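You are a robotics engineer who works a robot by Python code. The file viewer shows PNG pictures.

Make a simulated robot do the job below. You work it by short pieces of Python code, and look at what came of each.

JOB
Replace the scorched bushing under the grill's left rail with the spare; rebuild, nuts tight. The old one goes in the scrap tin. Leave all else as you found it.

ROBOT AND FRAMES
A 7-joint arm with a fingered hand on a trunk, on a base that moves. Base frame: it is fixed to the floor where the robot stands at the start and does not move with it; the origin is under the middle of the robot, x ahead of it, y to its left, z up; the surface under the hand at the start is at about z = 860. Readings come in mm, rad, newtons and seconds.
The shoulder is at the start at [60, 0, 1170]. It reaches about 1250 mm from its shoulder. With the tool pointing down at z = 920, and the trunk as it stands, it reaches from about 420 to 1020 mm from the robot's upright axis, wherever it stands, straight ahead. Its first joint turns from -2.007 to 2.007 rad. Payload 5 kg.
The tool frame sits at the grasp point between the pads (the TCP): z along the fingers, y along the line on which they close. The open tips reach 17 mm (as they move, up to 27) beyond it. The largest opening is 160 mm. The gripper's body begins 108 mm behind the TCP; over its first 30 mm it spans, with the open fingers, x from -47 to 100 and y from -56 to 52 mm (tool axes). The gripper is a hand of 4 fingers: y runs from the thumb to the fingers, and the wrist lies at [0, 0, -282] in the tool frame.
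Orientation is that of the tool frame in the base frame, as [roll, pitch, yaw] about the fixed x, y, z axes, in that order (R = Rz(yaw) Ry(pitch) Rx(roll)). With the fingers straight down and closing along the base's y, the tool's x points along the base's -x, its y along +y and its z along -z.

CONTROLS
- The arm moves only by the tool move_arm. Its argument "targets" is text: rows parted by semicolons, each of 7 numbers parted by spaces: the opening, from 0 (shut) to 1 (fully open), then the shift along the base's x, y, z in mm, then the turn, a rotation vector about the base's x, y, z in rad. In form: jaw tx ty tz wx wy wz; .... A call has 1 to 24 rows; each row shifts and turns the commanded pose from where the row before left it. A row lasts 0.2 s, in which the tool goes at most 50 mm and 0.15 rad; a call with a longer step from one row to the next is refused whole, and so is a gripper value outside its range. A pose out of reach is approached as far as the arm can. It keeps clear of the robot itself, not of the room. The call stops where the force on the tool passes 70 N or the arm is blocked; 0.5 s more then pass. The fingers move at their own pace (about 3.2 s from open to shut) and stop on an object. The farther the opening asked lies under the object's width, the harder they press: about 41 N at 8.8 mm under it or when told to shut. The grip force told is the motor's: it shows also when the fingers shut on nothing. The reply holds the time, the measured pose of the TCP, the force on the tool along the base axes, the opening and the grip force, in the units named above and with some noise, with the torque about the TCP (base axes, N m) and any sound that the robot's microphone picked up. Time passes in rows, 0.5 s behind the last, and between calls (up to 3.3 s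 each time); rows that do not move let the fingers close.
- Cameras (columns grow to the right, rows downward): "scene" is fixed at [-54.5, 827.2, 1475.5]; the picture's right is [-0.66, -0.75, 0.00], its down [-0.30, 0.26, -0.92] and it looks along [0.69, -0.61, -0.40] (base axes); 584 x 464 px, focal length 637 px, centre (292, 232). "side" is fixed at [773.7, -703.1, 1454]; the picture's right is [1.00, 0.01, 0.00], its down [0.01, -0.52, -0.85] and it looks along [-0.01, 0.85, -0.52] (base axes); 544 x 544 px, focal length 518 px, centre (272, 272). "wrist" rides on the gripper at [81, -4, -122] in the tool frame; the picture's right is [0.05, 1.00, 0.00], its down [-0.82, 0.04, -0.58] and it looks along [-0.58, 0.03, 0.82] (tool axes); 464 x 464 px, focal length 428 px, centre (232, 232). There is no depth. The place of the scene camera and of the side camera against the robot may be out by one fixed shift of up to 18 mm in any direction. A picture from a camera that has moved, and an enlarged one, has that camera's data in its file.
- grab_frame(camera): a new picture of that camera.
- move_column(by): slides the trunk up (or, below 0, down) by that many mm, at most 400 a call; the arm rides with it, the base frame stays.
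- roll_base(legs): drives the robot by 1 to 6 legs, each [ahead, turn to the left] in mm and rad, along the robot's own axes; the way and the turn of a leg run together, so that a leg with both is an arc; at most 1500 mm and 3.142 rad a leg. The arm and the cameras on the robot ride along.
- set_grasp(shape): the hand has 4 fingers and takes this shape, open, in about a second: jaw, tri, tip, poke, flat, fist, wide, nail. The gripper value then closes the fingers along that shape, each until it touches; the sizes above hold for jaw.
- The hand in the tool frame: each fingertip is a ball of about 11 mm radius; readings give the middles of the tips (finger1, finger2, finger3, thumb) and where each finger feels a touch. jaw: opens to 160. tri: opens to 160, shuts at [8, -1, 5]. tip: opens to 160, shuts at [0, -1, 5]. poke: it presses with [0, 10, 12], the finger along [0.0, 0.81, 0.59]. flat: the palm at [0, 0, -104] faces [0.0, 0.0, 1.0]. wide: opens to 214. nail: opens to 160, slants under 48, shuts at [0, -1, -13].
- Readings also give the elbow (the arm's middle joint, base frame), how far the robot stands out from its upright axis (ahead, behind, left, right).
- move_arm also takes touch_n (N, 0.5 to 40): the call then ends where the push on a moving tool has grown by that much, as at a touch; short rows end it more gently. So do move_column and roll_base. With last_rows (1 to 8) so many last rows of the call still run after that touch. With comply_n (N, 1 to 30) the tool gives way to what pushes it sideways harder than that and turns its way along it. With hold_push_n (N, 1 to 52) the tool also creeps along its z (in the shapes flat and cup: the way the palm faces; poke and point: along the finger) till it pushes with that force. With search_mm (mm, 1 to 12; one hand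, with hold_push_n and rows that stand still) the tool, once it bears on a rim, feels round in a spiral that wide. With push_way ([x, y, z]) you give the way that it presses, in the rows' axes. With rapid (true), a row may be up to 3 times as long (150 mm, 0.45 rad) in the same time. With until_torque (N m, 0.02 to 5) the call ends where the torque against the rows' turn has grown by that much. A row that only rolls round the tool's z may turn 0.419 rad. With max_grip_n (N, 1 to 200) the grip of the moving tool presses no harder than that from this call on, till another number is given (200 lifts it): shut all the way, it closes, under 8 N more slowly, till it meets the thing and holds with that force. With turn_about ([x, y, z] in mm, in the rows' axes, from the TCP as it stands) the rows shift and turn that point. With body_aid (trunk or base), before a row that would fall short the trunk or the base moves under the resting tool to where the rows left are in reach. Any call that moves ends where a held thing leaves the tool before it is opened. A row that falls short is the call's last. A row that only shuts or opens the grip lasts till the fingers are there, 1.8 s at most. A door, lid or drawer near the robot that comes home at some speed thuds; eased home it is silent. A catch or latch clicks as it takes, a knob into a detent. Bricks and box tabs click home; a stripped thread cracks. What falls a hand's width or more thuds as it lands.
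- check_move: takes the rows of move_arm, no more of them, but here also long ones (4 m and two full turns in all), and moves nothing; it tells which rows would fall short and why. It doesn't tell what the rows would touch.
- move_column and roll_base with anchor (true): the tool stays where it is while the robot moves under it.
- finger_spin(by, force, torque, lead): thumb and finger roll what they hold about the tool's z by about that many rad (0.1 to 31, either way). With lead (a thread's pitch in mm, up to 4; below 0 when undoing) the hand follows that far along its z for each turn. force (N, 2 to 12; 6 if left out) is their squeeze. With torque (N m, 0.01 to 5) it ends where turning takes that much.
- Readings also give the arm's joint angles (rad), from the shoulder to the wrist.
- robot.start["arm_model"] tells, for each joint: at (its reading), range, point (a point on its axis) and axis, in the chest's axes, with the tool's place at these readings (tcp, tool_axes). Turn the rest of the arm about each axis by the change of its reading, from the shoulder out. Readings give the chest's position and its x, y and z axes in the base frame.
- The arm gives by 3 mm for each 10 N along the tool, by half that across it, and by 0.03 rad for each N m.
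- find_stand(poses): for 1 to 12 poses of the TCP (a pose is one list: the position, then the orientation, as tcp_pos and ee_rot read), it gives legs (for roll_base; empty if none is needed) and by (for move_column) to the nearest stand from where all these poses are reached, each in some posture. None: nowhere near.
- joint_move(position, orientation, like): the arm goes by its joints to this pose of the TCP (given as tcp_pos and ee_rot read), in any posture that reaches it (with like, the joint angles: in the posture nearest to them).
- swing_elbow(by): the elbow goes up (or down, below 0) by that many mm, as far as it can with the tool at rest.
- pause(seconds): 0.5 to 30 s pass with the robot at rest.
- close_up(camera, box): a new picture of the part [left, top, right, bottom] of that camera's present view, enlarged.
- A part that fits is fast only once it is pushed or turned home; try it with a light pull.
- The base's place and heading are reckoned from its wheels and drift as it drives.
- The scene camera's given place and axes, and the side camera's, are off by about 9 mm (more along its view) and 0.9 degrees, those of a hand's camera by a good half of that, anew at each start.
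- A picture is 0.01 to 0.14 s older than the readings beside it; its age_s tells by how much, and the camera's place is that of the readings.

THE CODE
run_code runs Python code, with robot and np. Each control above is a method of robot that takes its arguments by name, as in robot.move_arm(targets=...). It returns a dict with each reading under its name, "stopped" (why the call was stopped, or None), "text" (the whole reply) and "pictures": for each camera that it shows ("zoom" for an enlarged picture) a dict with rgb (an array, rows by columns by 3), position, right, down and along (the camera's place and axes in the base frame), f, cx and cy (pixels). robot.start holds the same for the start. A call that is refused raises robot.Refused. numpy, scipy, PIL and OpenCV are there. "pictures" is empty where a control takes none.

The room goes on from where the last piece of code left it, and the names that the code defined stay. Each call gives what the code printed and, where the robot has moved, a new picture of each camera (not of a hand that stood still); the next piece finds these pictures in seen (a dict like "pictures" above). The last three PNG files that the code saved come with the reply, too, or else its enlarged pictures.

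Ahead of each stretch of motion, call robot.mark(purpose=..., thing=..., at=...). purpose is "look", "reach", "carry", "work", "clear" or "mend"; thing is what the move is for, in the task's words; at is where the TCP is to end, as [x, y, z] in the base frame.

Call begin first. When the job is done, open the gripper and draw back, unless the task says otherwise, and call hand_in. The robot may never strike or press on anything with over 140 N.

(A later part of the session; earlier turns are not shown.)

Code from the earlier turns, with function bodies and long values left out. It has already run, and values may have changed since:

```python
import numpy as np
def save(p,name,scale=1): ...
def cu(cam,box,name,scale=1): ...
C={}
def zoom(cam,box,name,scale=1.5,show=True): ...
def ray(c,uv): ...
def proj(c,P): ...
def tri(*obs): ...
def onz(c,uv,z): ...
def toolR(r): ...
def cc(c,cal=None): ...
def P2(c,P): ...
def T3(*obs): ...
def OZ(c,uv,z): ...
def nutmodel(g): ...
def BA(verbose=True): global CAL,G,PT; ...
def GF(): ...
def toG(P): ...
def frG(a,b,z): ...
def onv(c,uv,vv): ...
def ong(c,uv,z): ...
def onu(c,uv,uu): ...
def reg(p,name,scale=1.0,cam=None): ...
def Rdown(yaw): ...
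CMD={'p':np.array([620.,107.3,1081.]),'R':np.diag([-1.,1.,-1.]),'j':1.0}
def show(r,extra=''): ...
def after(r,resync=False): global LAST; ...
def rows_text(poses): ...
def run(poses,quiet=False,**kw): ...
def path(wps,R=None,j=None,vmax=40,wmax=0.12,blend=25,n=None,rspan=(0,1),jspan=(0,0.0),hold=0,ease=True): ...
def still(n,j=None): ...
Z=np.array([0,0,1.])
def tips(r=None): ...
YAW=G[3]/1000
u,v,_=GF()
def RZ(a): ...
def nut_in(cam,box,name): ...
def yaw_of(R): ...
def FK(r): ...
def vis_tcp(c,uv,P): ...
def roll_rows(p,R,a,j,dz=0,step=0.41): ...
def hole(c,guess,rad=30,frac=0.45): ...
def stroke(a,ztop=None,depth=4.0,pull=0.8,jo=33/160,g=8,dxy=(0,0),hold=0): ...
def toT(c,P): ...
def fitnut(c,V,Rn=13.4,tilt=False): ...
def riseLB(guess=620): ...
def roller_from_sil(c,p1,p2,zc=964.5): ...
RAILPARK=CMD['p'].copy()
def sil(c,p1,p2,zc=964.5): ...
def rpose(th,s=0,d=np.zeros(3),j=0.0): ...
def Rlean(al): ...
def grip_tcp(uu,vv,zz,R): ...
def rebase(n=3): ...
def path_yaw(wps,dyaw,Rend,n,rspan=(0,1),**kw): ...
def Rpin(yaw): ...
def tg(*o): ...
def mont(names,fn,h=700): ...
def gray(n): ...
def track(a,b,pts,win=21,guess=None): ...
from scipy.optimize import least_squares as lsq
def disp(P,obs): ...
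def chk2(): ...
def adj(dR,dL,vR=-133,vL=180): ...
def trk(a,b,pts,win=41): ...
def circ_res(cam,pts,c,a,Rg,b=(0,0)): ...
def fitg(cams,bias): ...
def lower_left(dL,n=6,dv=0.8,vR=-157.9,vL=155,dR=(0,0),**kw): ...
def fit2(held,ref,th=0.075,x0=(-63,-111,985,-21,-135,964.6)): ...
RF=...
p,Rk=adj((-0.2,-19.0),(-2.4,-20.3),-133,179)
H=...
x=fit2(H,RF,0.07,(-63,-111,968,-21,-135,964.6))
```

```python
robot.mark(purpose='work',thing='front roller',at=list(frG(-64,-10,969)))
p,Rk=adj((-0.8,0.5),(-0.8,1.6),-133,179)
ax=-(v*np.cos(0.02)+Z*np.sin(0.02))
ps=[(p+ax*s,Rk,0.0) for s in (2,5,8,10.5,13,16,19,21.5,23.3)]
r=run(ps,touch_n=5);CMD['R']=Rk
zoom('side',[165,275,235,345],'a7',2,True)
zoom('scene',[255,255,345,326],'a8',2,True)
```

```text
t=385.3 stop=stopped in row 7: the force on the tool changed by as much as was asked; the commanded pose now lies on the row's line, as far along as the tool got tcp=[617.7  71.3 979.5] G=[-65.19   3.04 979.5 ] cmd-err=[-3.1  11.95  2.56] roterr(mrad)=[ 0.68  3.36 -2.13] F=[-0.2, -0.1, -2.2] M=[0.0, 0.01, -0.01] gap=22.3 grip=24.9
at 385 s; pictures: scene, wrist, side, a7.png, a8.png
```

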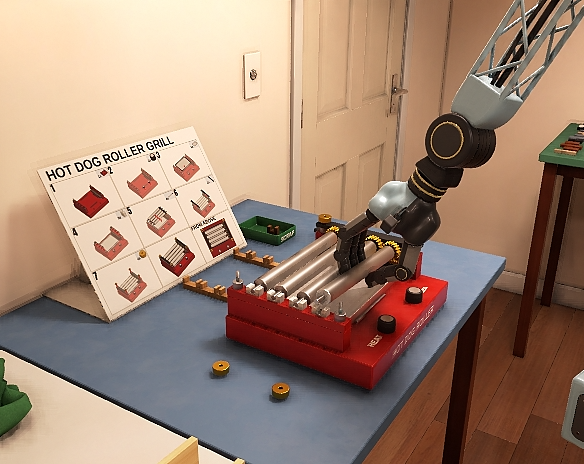

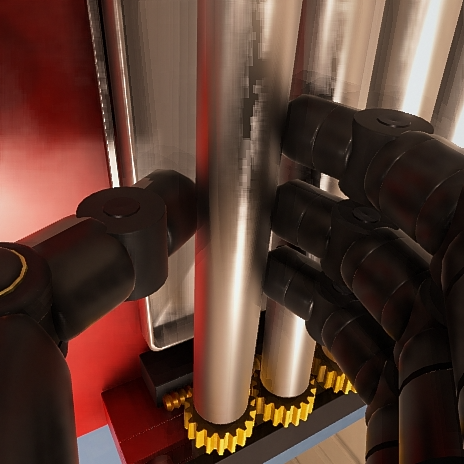

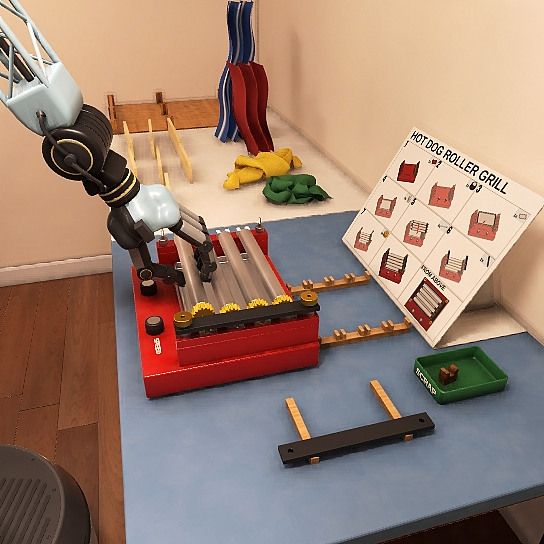

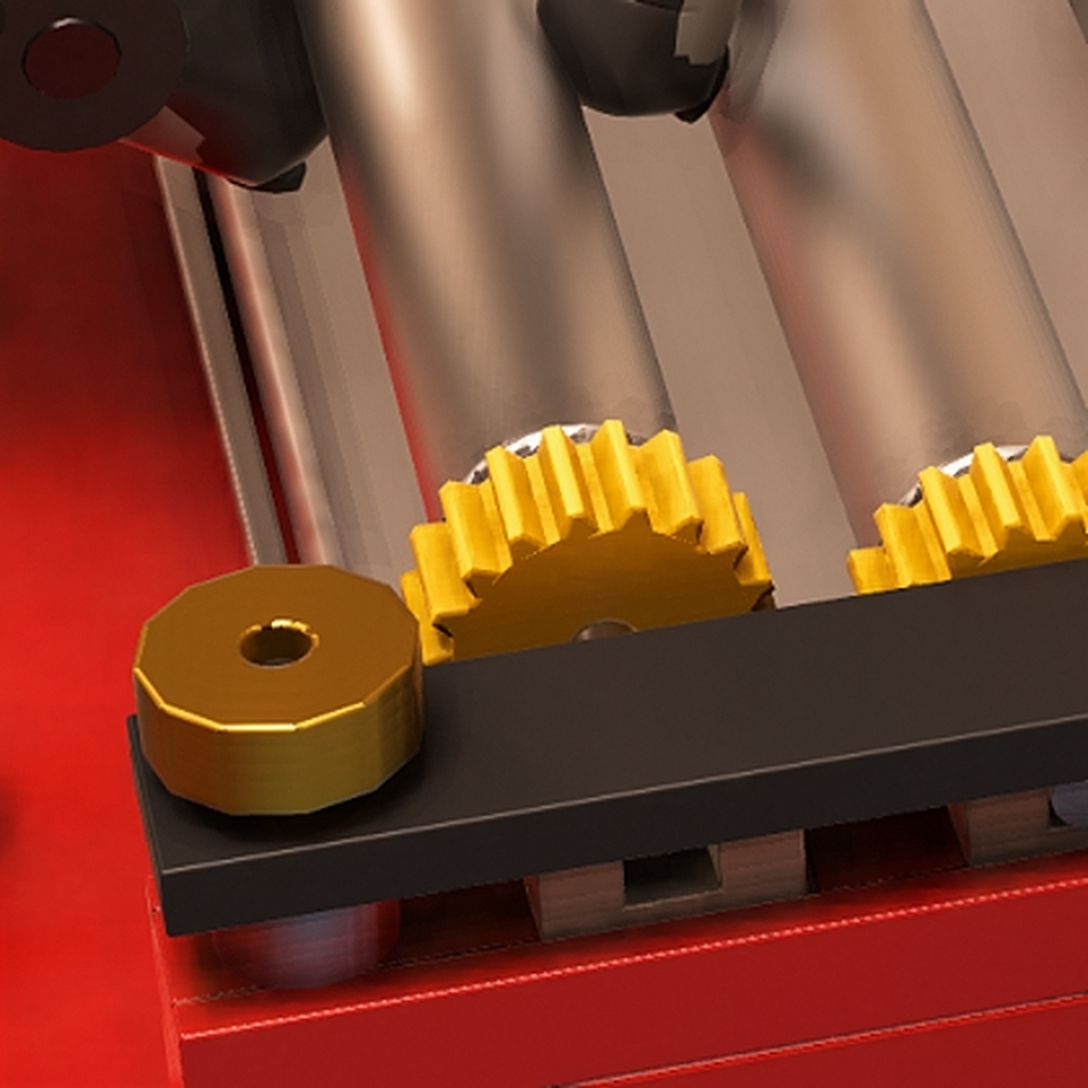

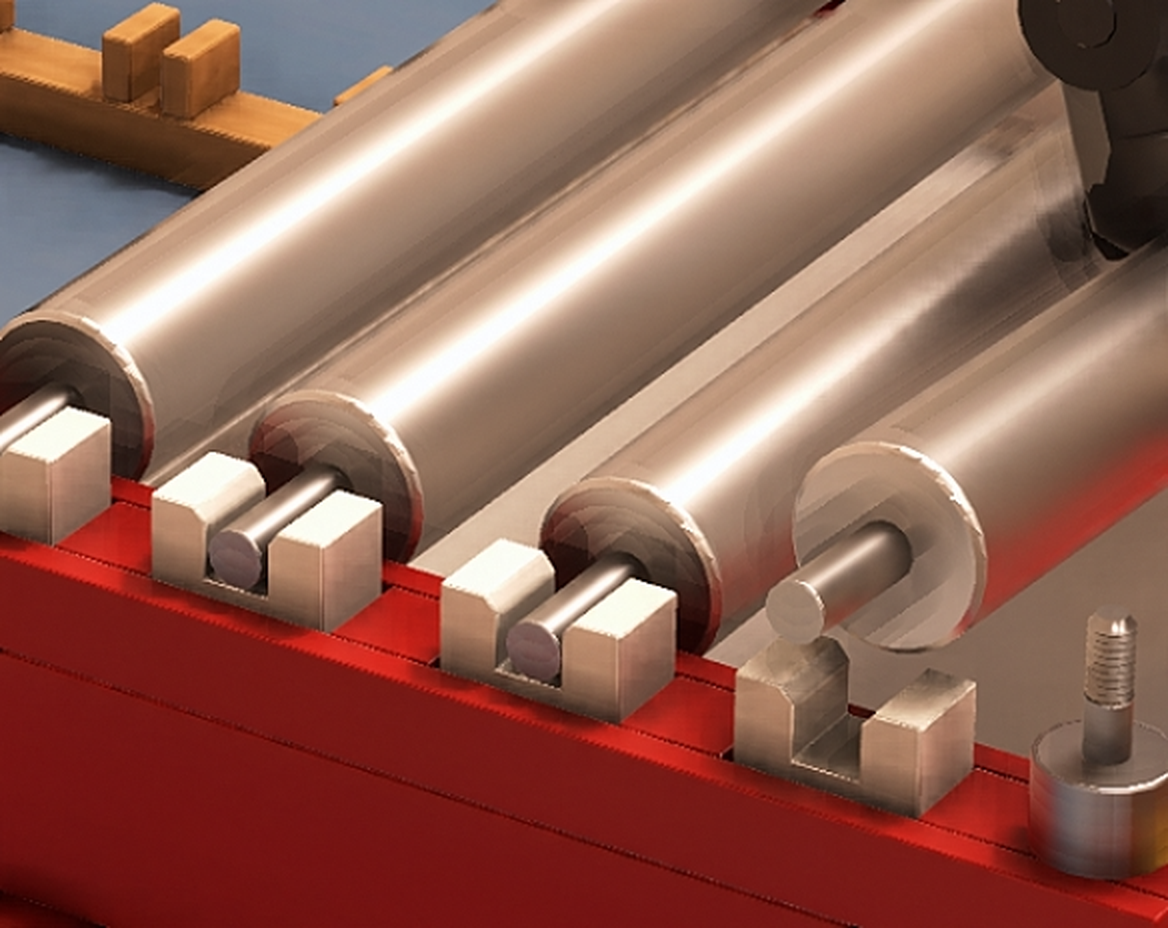

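```python
zoom('scene',[360,220,430,276],'a9',2,True)
zoom('wrist',[165,384,325,464],'b3',2.3,True)
```

```text
at 385 s; pictures: a9.png, b3.png
```

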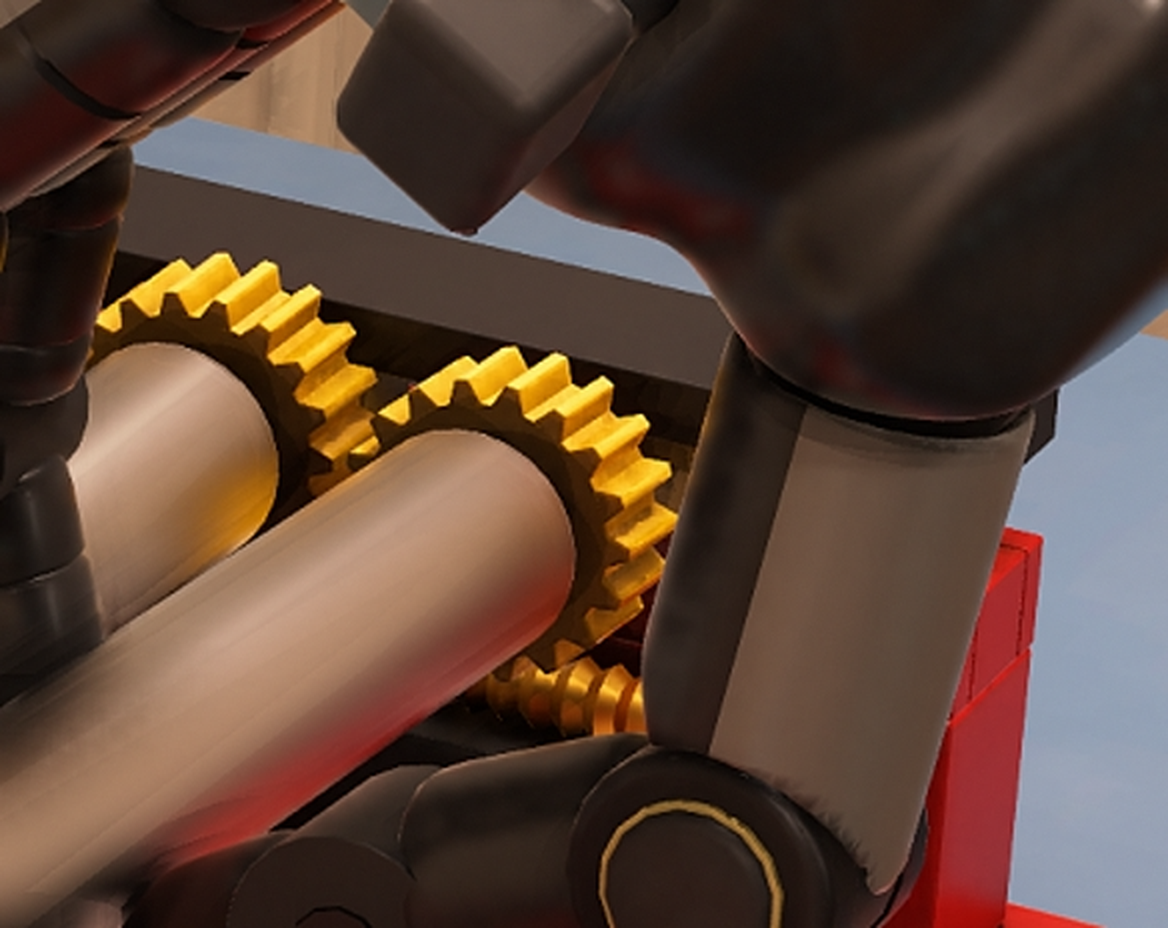

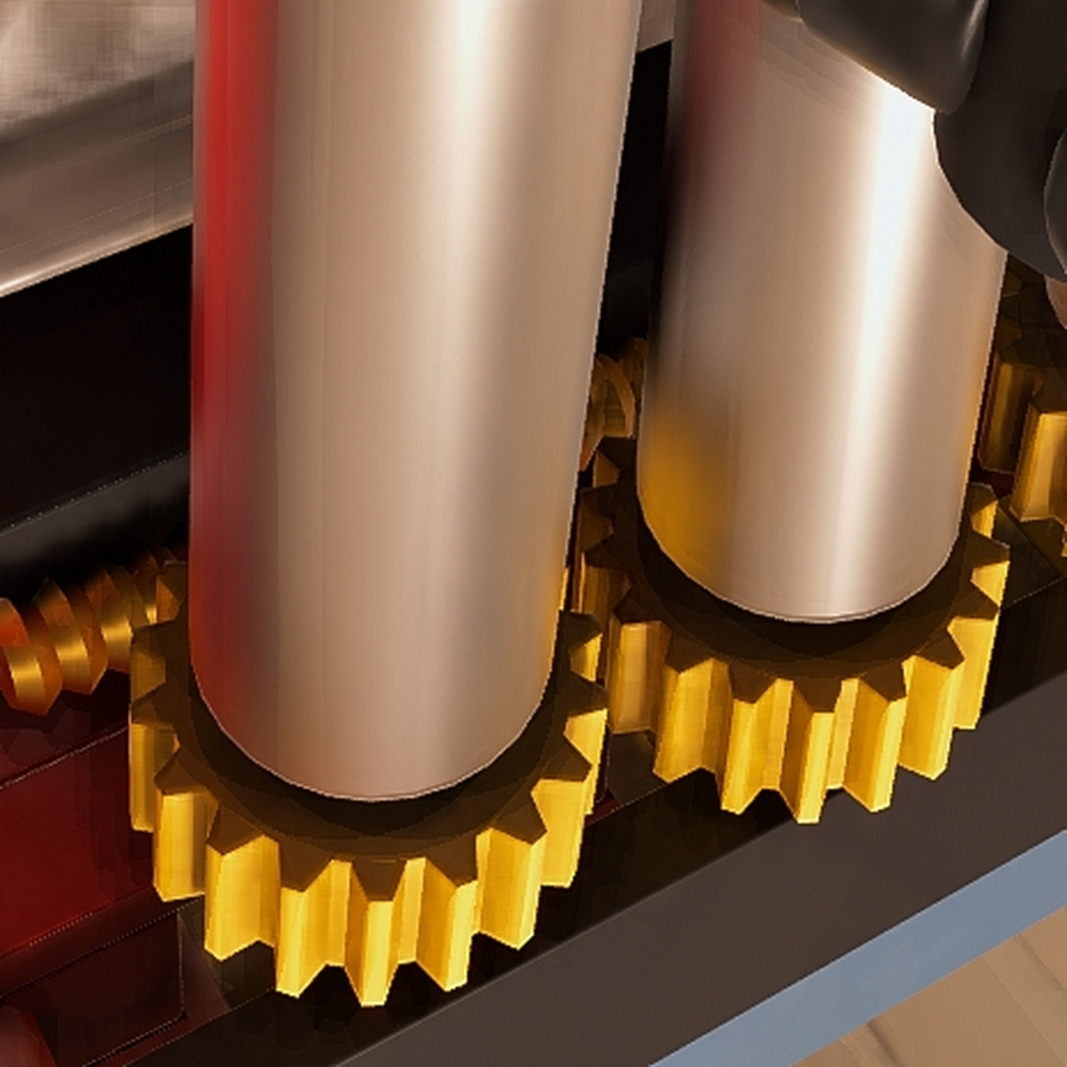

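```python
H={'a7':([(407,572),(420,524),(451,481),(497,446),(553,425),(612,420),(668,430),(711,456)],[(451,613),(480,573),(525,538),(578,516),(636,511),(690,521),(733,547),(764,585)]),
   'a9':([(382,415),(418,388),(463,379),(511,389),(557,415),(595,454),(620,501),(628,553),(621,604)],[(512,347),(560,353),(607,378),(644,417),(669,464)])}
x=fit2(H,RF,0.075,(-63,-123,968,-21,-135,964.6))
print('root top',onv('a7',(601,619),x[1]))
print('left tip',onv('a8',(794,611),x[1]-21.3+312.5))
print('slot1',onv('a7',(624,906),-156.9),onv('a7',(721,892),-156.9))
print('r2 tip',onv('a7',(1090,797),-157.2))
```

```text
[ -64.61 -124.24  967.33  -22.35 -136.18  965.4    17.45   14.82] d [-42.26  11.94   1.93] 0.27
root top [ -64.53 -124.24  971.19]
left tip [-64.45 166.96 988.01]
slot1 [ -68.58 -156.9   960.57] [ -59.11 -156.9   960.24]
r2 tip [ -22.39 -157.2   964.27]
at 385 s; pictures: none, as the robot has not moved
```

```python
p,Rk=adj((0.9,0.6),(0.7,-0.5),-145,167)
ax=-(v*np.cos(0.03)+Z*np.sin(0.03))
ps=[(CMD['p']+v*0.8,CMD['R'],0.0),(p+v*0.8,Rk,0.0)]+[(p+ax*s,Rk,0.0) for s in (1,3,5.5,8,10,11.4)]
r=run(ps,touch_n=5);CMD['R']=Rk
zoom('side',[165,275,235,345],'a7',2,True)
zoom('scene',[255,255,345,326],'a8',2,True)
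```

```text
t=387.2 stop=None tcp=[621.4  60.9 978.7] G=[-64.62  -7.99 978.7 ] cmd-err=[-0.34  0.29 -0.54] roterr(mrad)=[-0.19 -2.18 -1.16] F=[0.9, 0.4, -2.6] M=[0.08, 0.01, 0.01] gap=21.8 grip=24.9
at 387 s; pictures: scene, wrist, side, a7.png, a8.png
```

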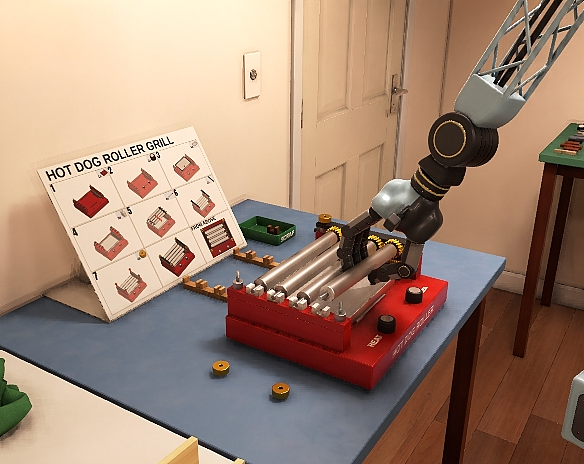

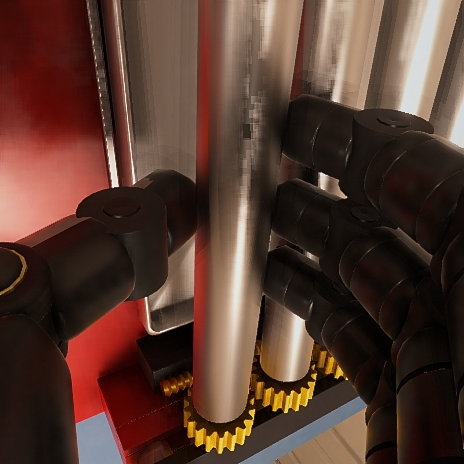

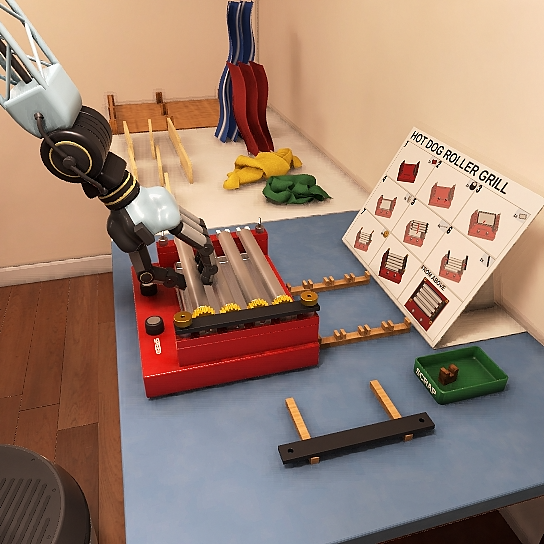

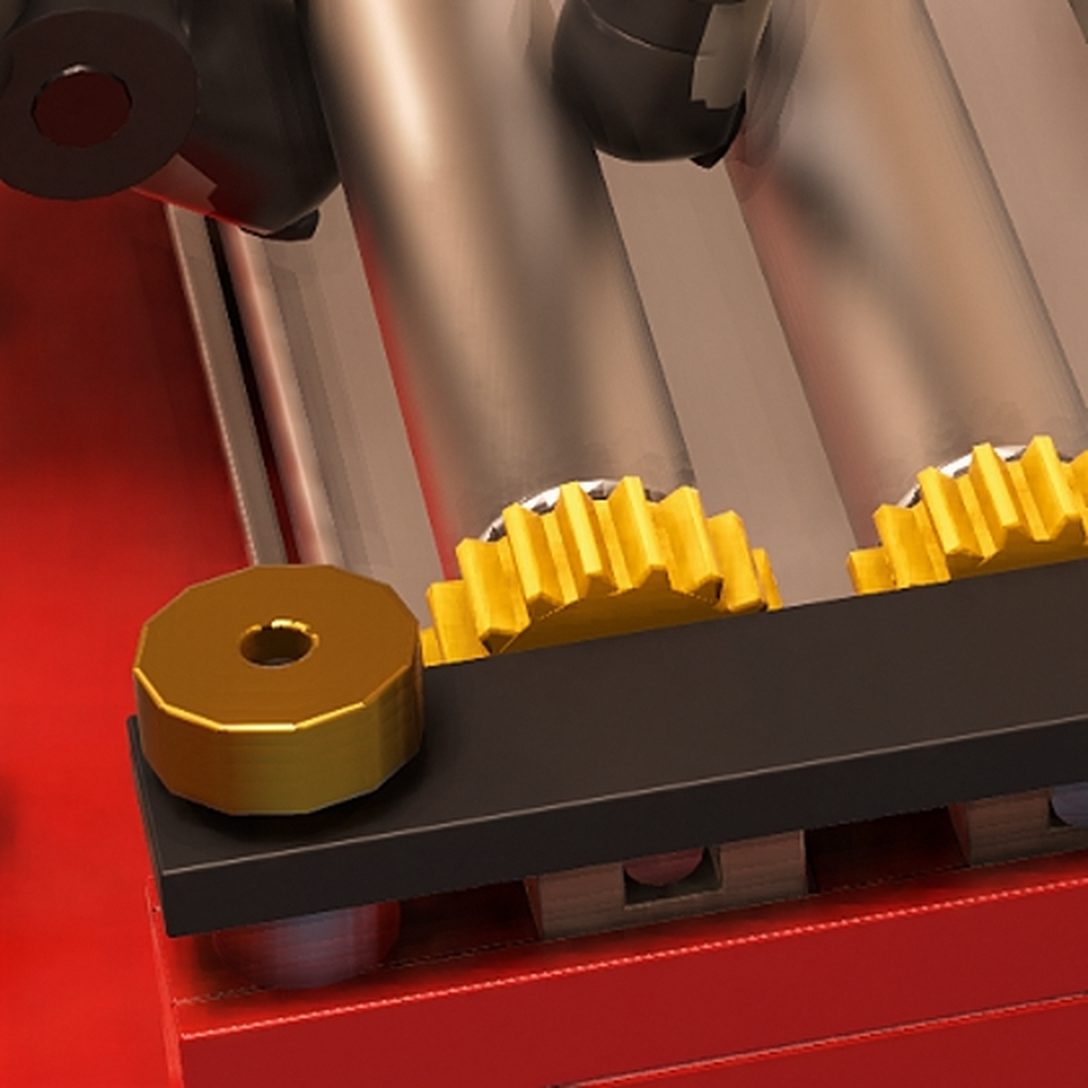

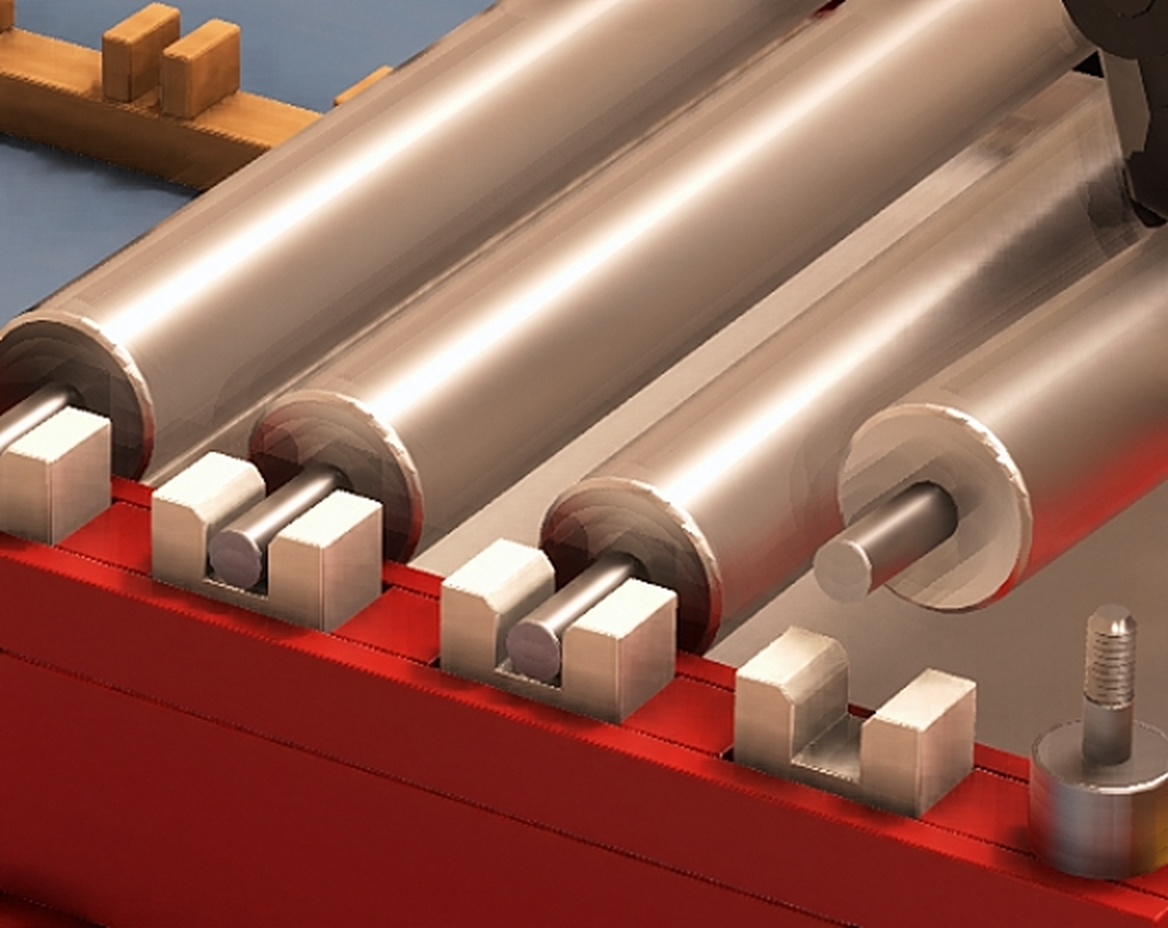

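```python
print(onv('a7',(663,852),-155.5),onv('a7',(663,852),-156.6))
L=onv('a8',(843,571),156.6);print(L)
r=lower_left((-63.85-L[0],965.0-L[2]),n=7,dv=-1.2,vR=-155.5,vL=156.6,dR=(0.2,-0.4),touch_n=5)
zoom('side',[165,275,235,345],'a7',1.5,True)
zoom('scene',[255,255,345,326],'a8',2,True)
```

```text
[ -64.23 -155.5   965.17] [ -64.37 -156.6   966.01]
[-65.23 156.6  988.92]
t=389.1 stop=None tcp=[621.9  61.1 969. ] G=[-64.09  -7.94 969.  ] cmd-err=[-0.59  0.37  1.25] roterr(mrad)=[-4.33 -1.18  0.79] F=[-1.3, -0.6, -1.9] M=[0.03, -0.02, 0.02] gap=21.8 grip=24.5
at 389 s; pictures: scene, wrist, side, a7.png, a8.png
```

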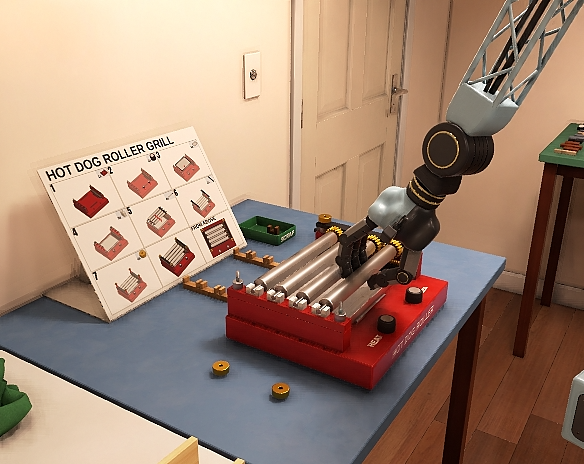

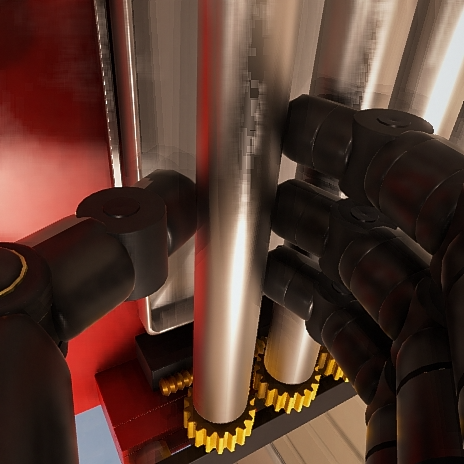

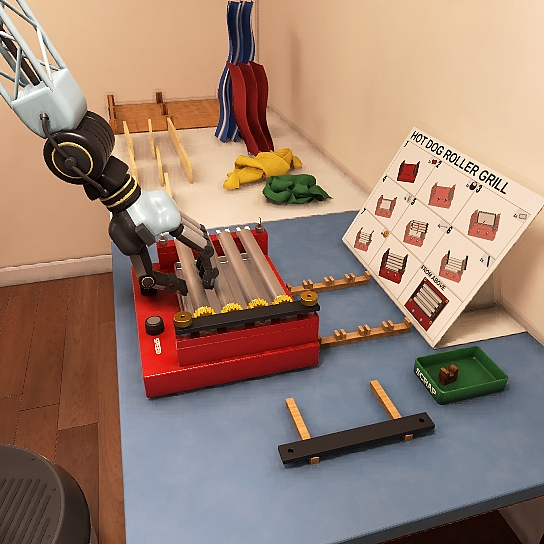

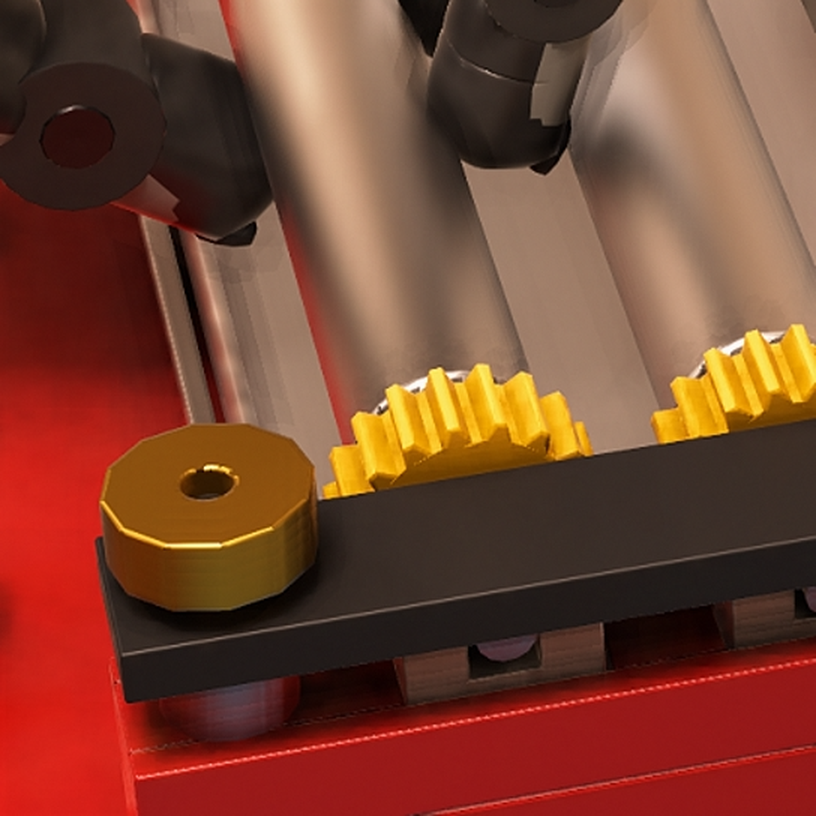

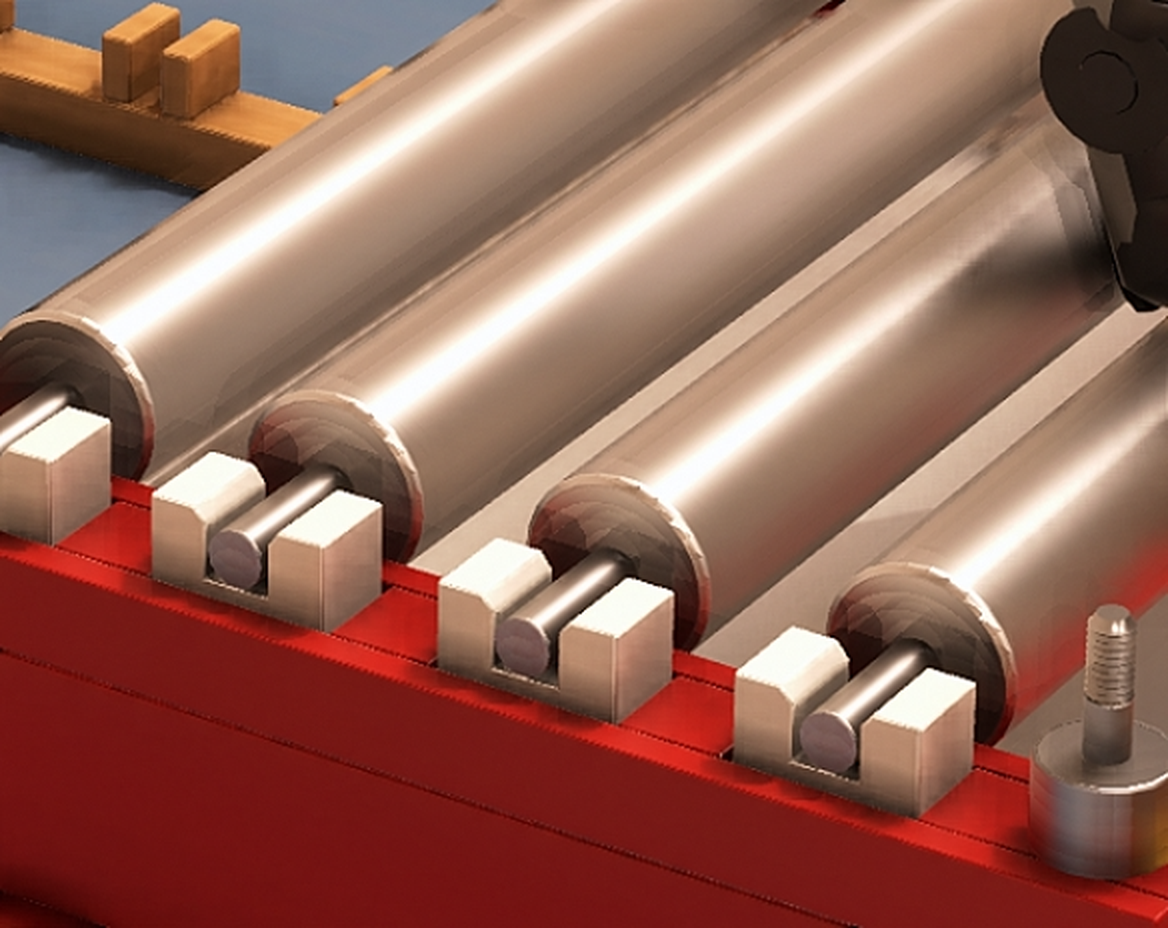

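```python
robot.mark(purpose='clear',thing='front roller',at=list(CMD['p']-CMD['R'][:,2]*30))
R=CMD['R'].copy();p=CMD['p']-Z*0.4-v*0.3
jo=29.5/160
ps=[(p-R[:,1]*1.0,R,jo)]+[(p-R[:,1]*1.6-R[:,2]*s,R,jo) for s in (2,7,16,28)]
r=run(ps)
zoom('side',[165,275,325,345],'a7',2,True)
zoom('scene',[235,255,345,326],'a8',2,True)
zoom('side',[265,365,445,475],'a10',2,True)
print(RAILPARK)
```

```text
t=390.6 stop=None tcp=[605.6  55.5 989.1] G=[-81.31  -8.63 989.1 ] cmd-err=[-2.29 -0.42 -1.71] roterr(mrad)=[-4.33 -1.18  0.79] F=[0.0, -0.4, 0.0] M=[0.0, 0.04, 0.04] gap=29.1 grip=0.1 
[ 882.  -201.2  883.5]
at 391 s; pictures: scene, wrist, side, a7.png, a8.png, a10.png
```

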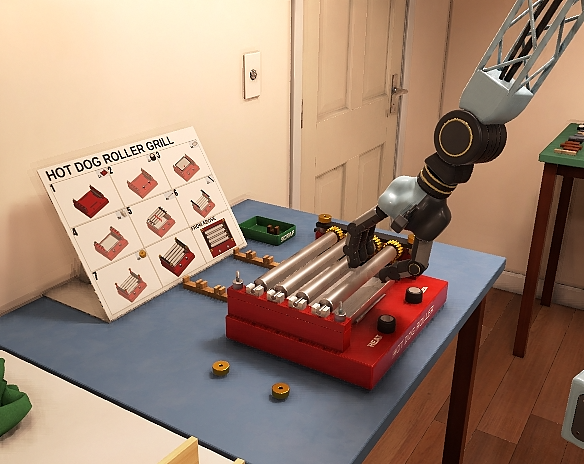

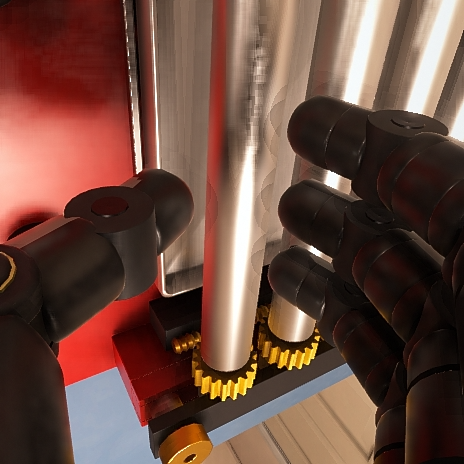

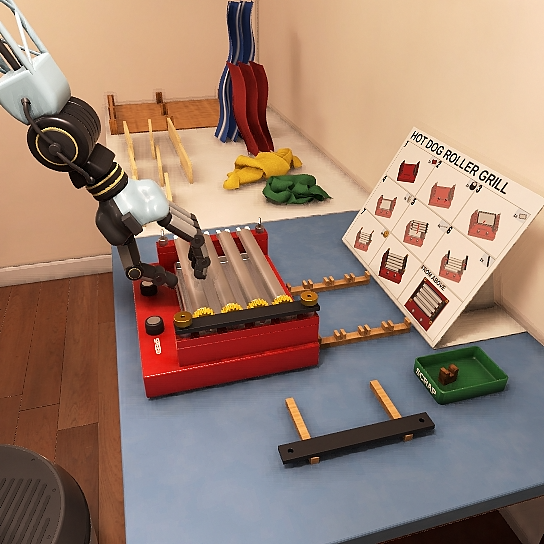

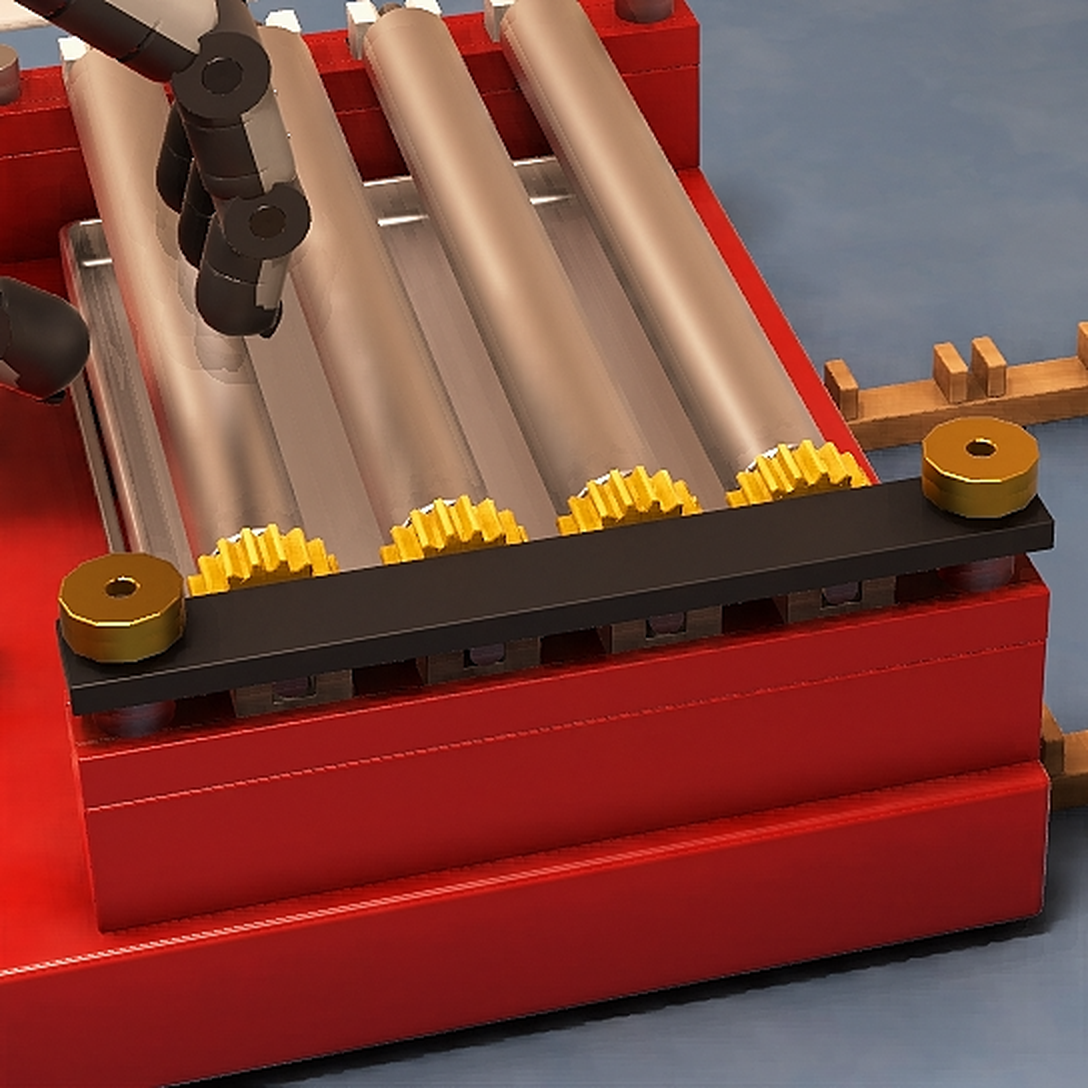

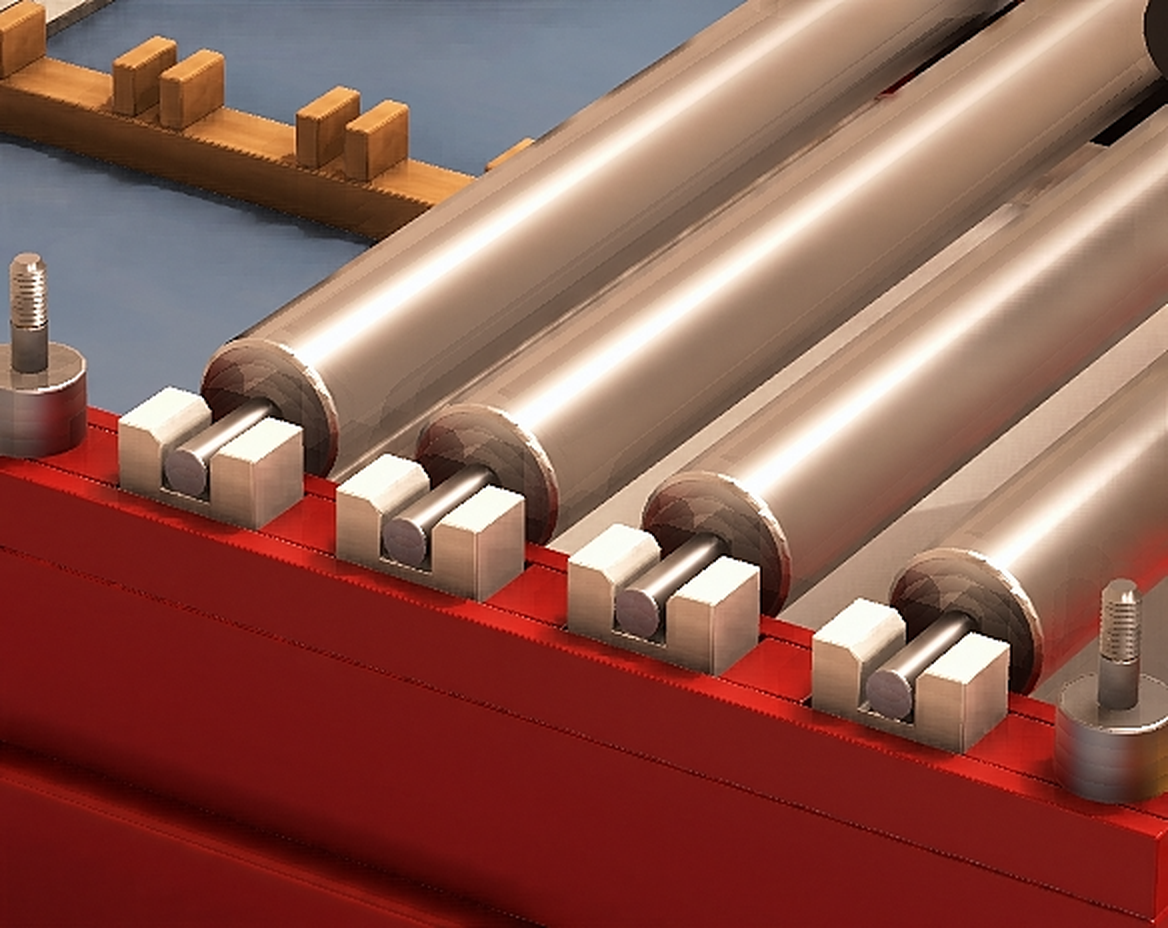

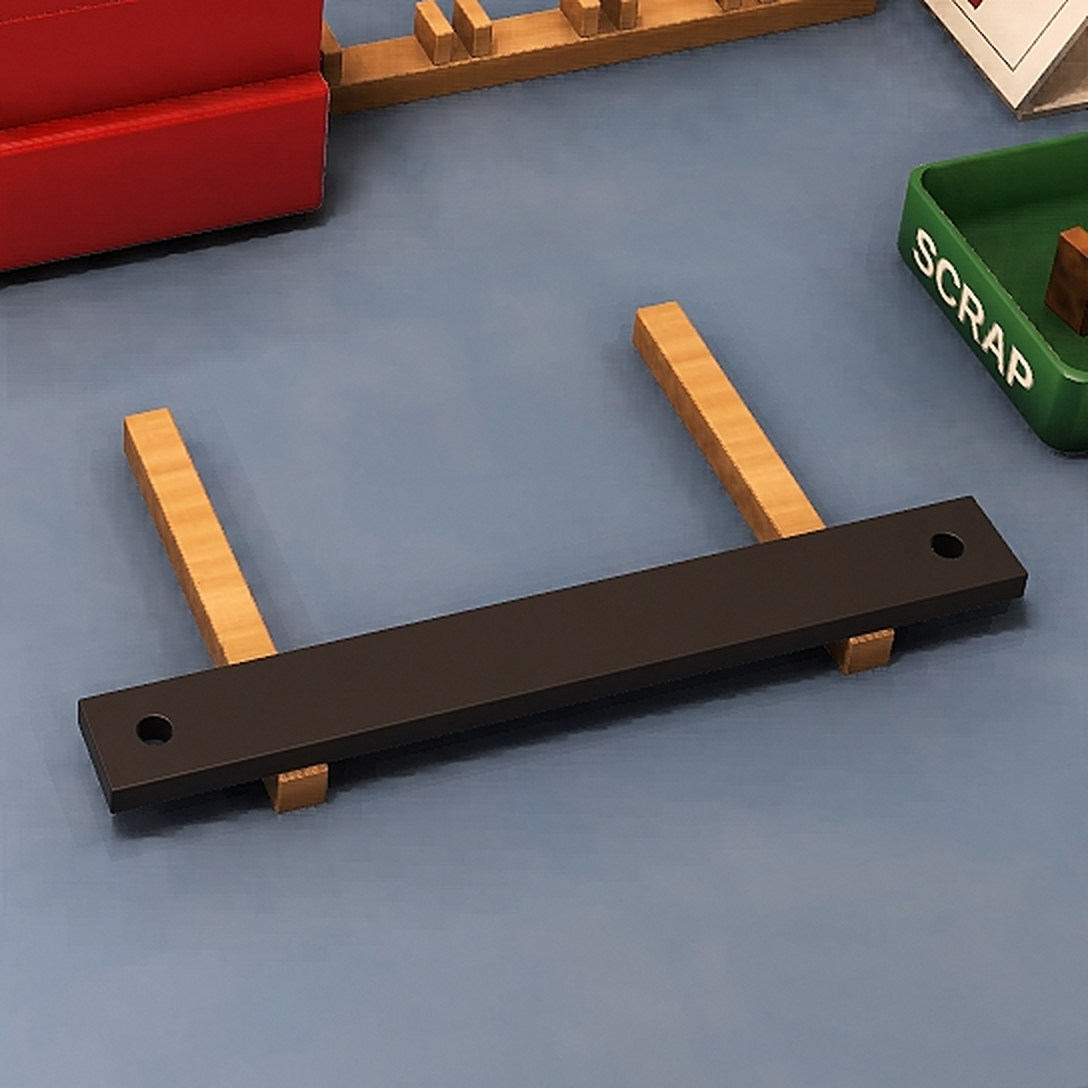

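```python
h1=ong('a10',(154,729),880.3);h2=ong('a10',(948,545),880.3);print(h1,h2,(h1+h2)/2,np.linalg.norm(h1-h2),np.arctan2(h2[1]-h1[1],h2[0]-h1[0]),toG(RAILPARK))
CMD['p']=CMD['p']+np.array([-0.8,-0.5,-1.5])
tp=RAILPARK.copy();RY=Rdown(YAW)
robot.mark(purpose='reach',thing='left rail',at=list(tp))
p=CMD['p']
ps=path([p-CMD['R'][:,2]*15+Z*45,frG(100,-315,1035),tp+Z*70,tp+Z*18],R=RY,j=40/160,n=22,blend=45,rspan=(0.1,0.75),jspan=(0.1,0.1))
print([tuple(toG(q[0]).round().astype(int).tolist()) for q in ps])
print(robot.check_move(targets=rows_text(ps))['text'])
r=run(ps);print(r['joint angles'])
zoom('wrist',[0,0,464,464],'a5',2,True)
mont(['wRailSeat','wRailUp'],'m1.png')
```

```text
[  10.12 -335.89  880.3 ] [ 206.41 -336.91  880.3 ] [ 108.26 -336.4   880.3 ] 196.29190620507302 -0.005194319202484733 [ 109.98 -333.75  883.5 ]
[(-81, -9, 1000), (-84, -9, 1020), (-79, -21, 1041), (-66, -43, 1046), (-53, -66, 1045), (-39, -88, 1044), (-26, -110, 1043), (-12, -132, 1042), (2, -154, 1041), (15, -177, 1041), (29, -199, 1040), (42, -221, 1039), (56, -243, 1038), (70, -266, 1037), (83, -288, 1035), (96, -308, 1025), (103, -321, 1004), (107, -328, 979), (109, -332, 954), (110, -334, 928), (110, -334, 909), (110, -334, 902)]
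every row is in reach
fingertips at the last pose, as now bent (base frame): [[846.0, -185.0, 896.0], [875.0, -176.0, 895.0], [904.0, -168.0, 895.0], [890.0, -226.0, 898.0]]
t=395.4 stop=None tcp=[ 882.3 -201.8  900.5] G=[ 110.09 -334.41  900.5 ] cmd-err=[ 0.3 -0.6 -1. ] roterr(mrad)=[-1.53 -0.45 -1.93] F=[-0.4, 0.0, -0.6] M=[-0.03, -0.04, 0.01] gap=39.3 grip=0.1 
[0.581, 1.1, 0.681, 1.178, -0.688, 1.086, -1.723]
at 395 s; pictures: scene, wrist, side, a5.png, m1.png
```

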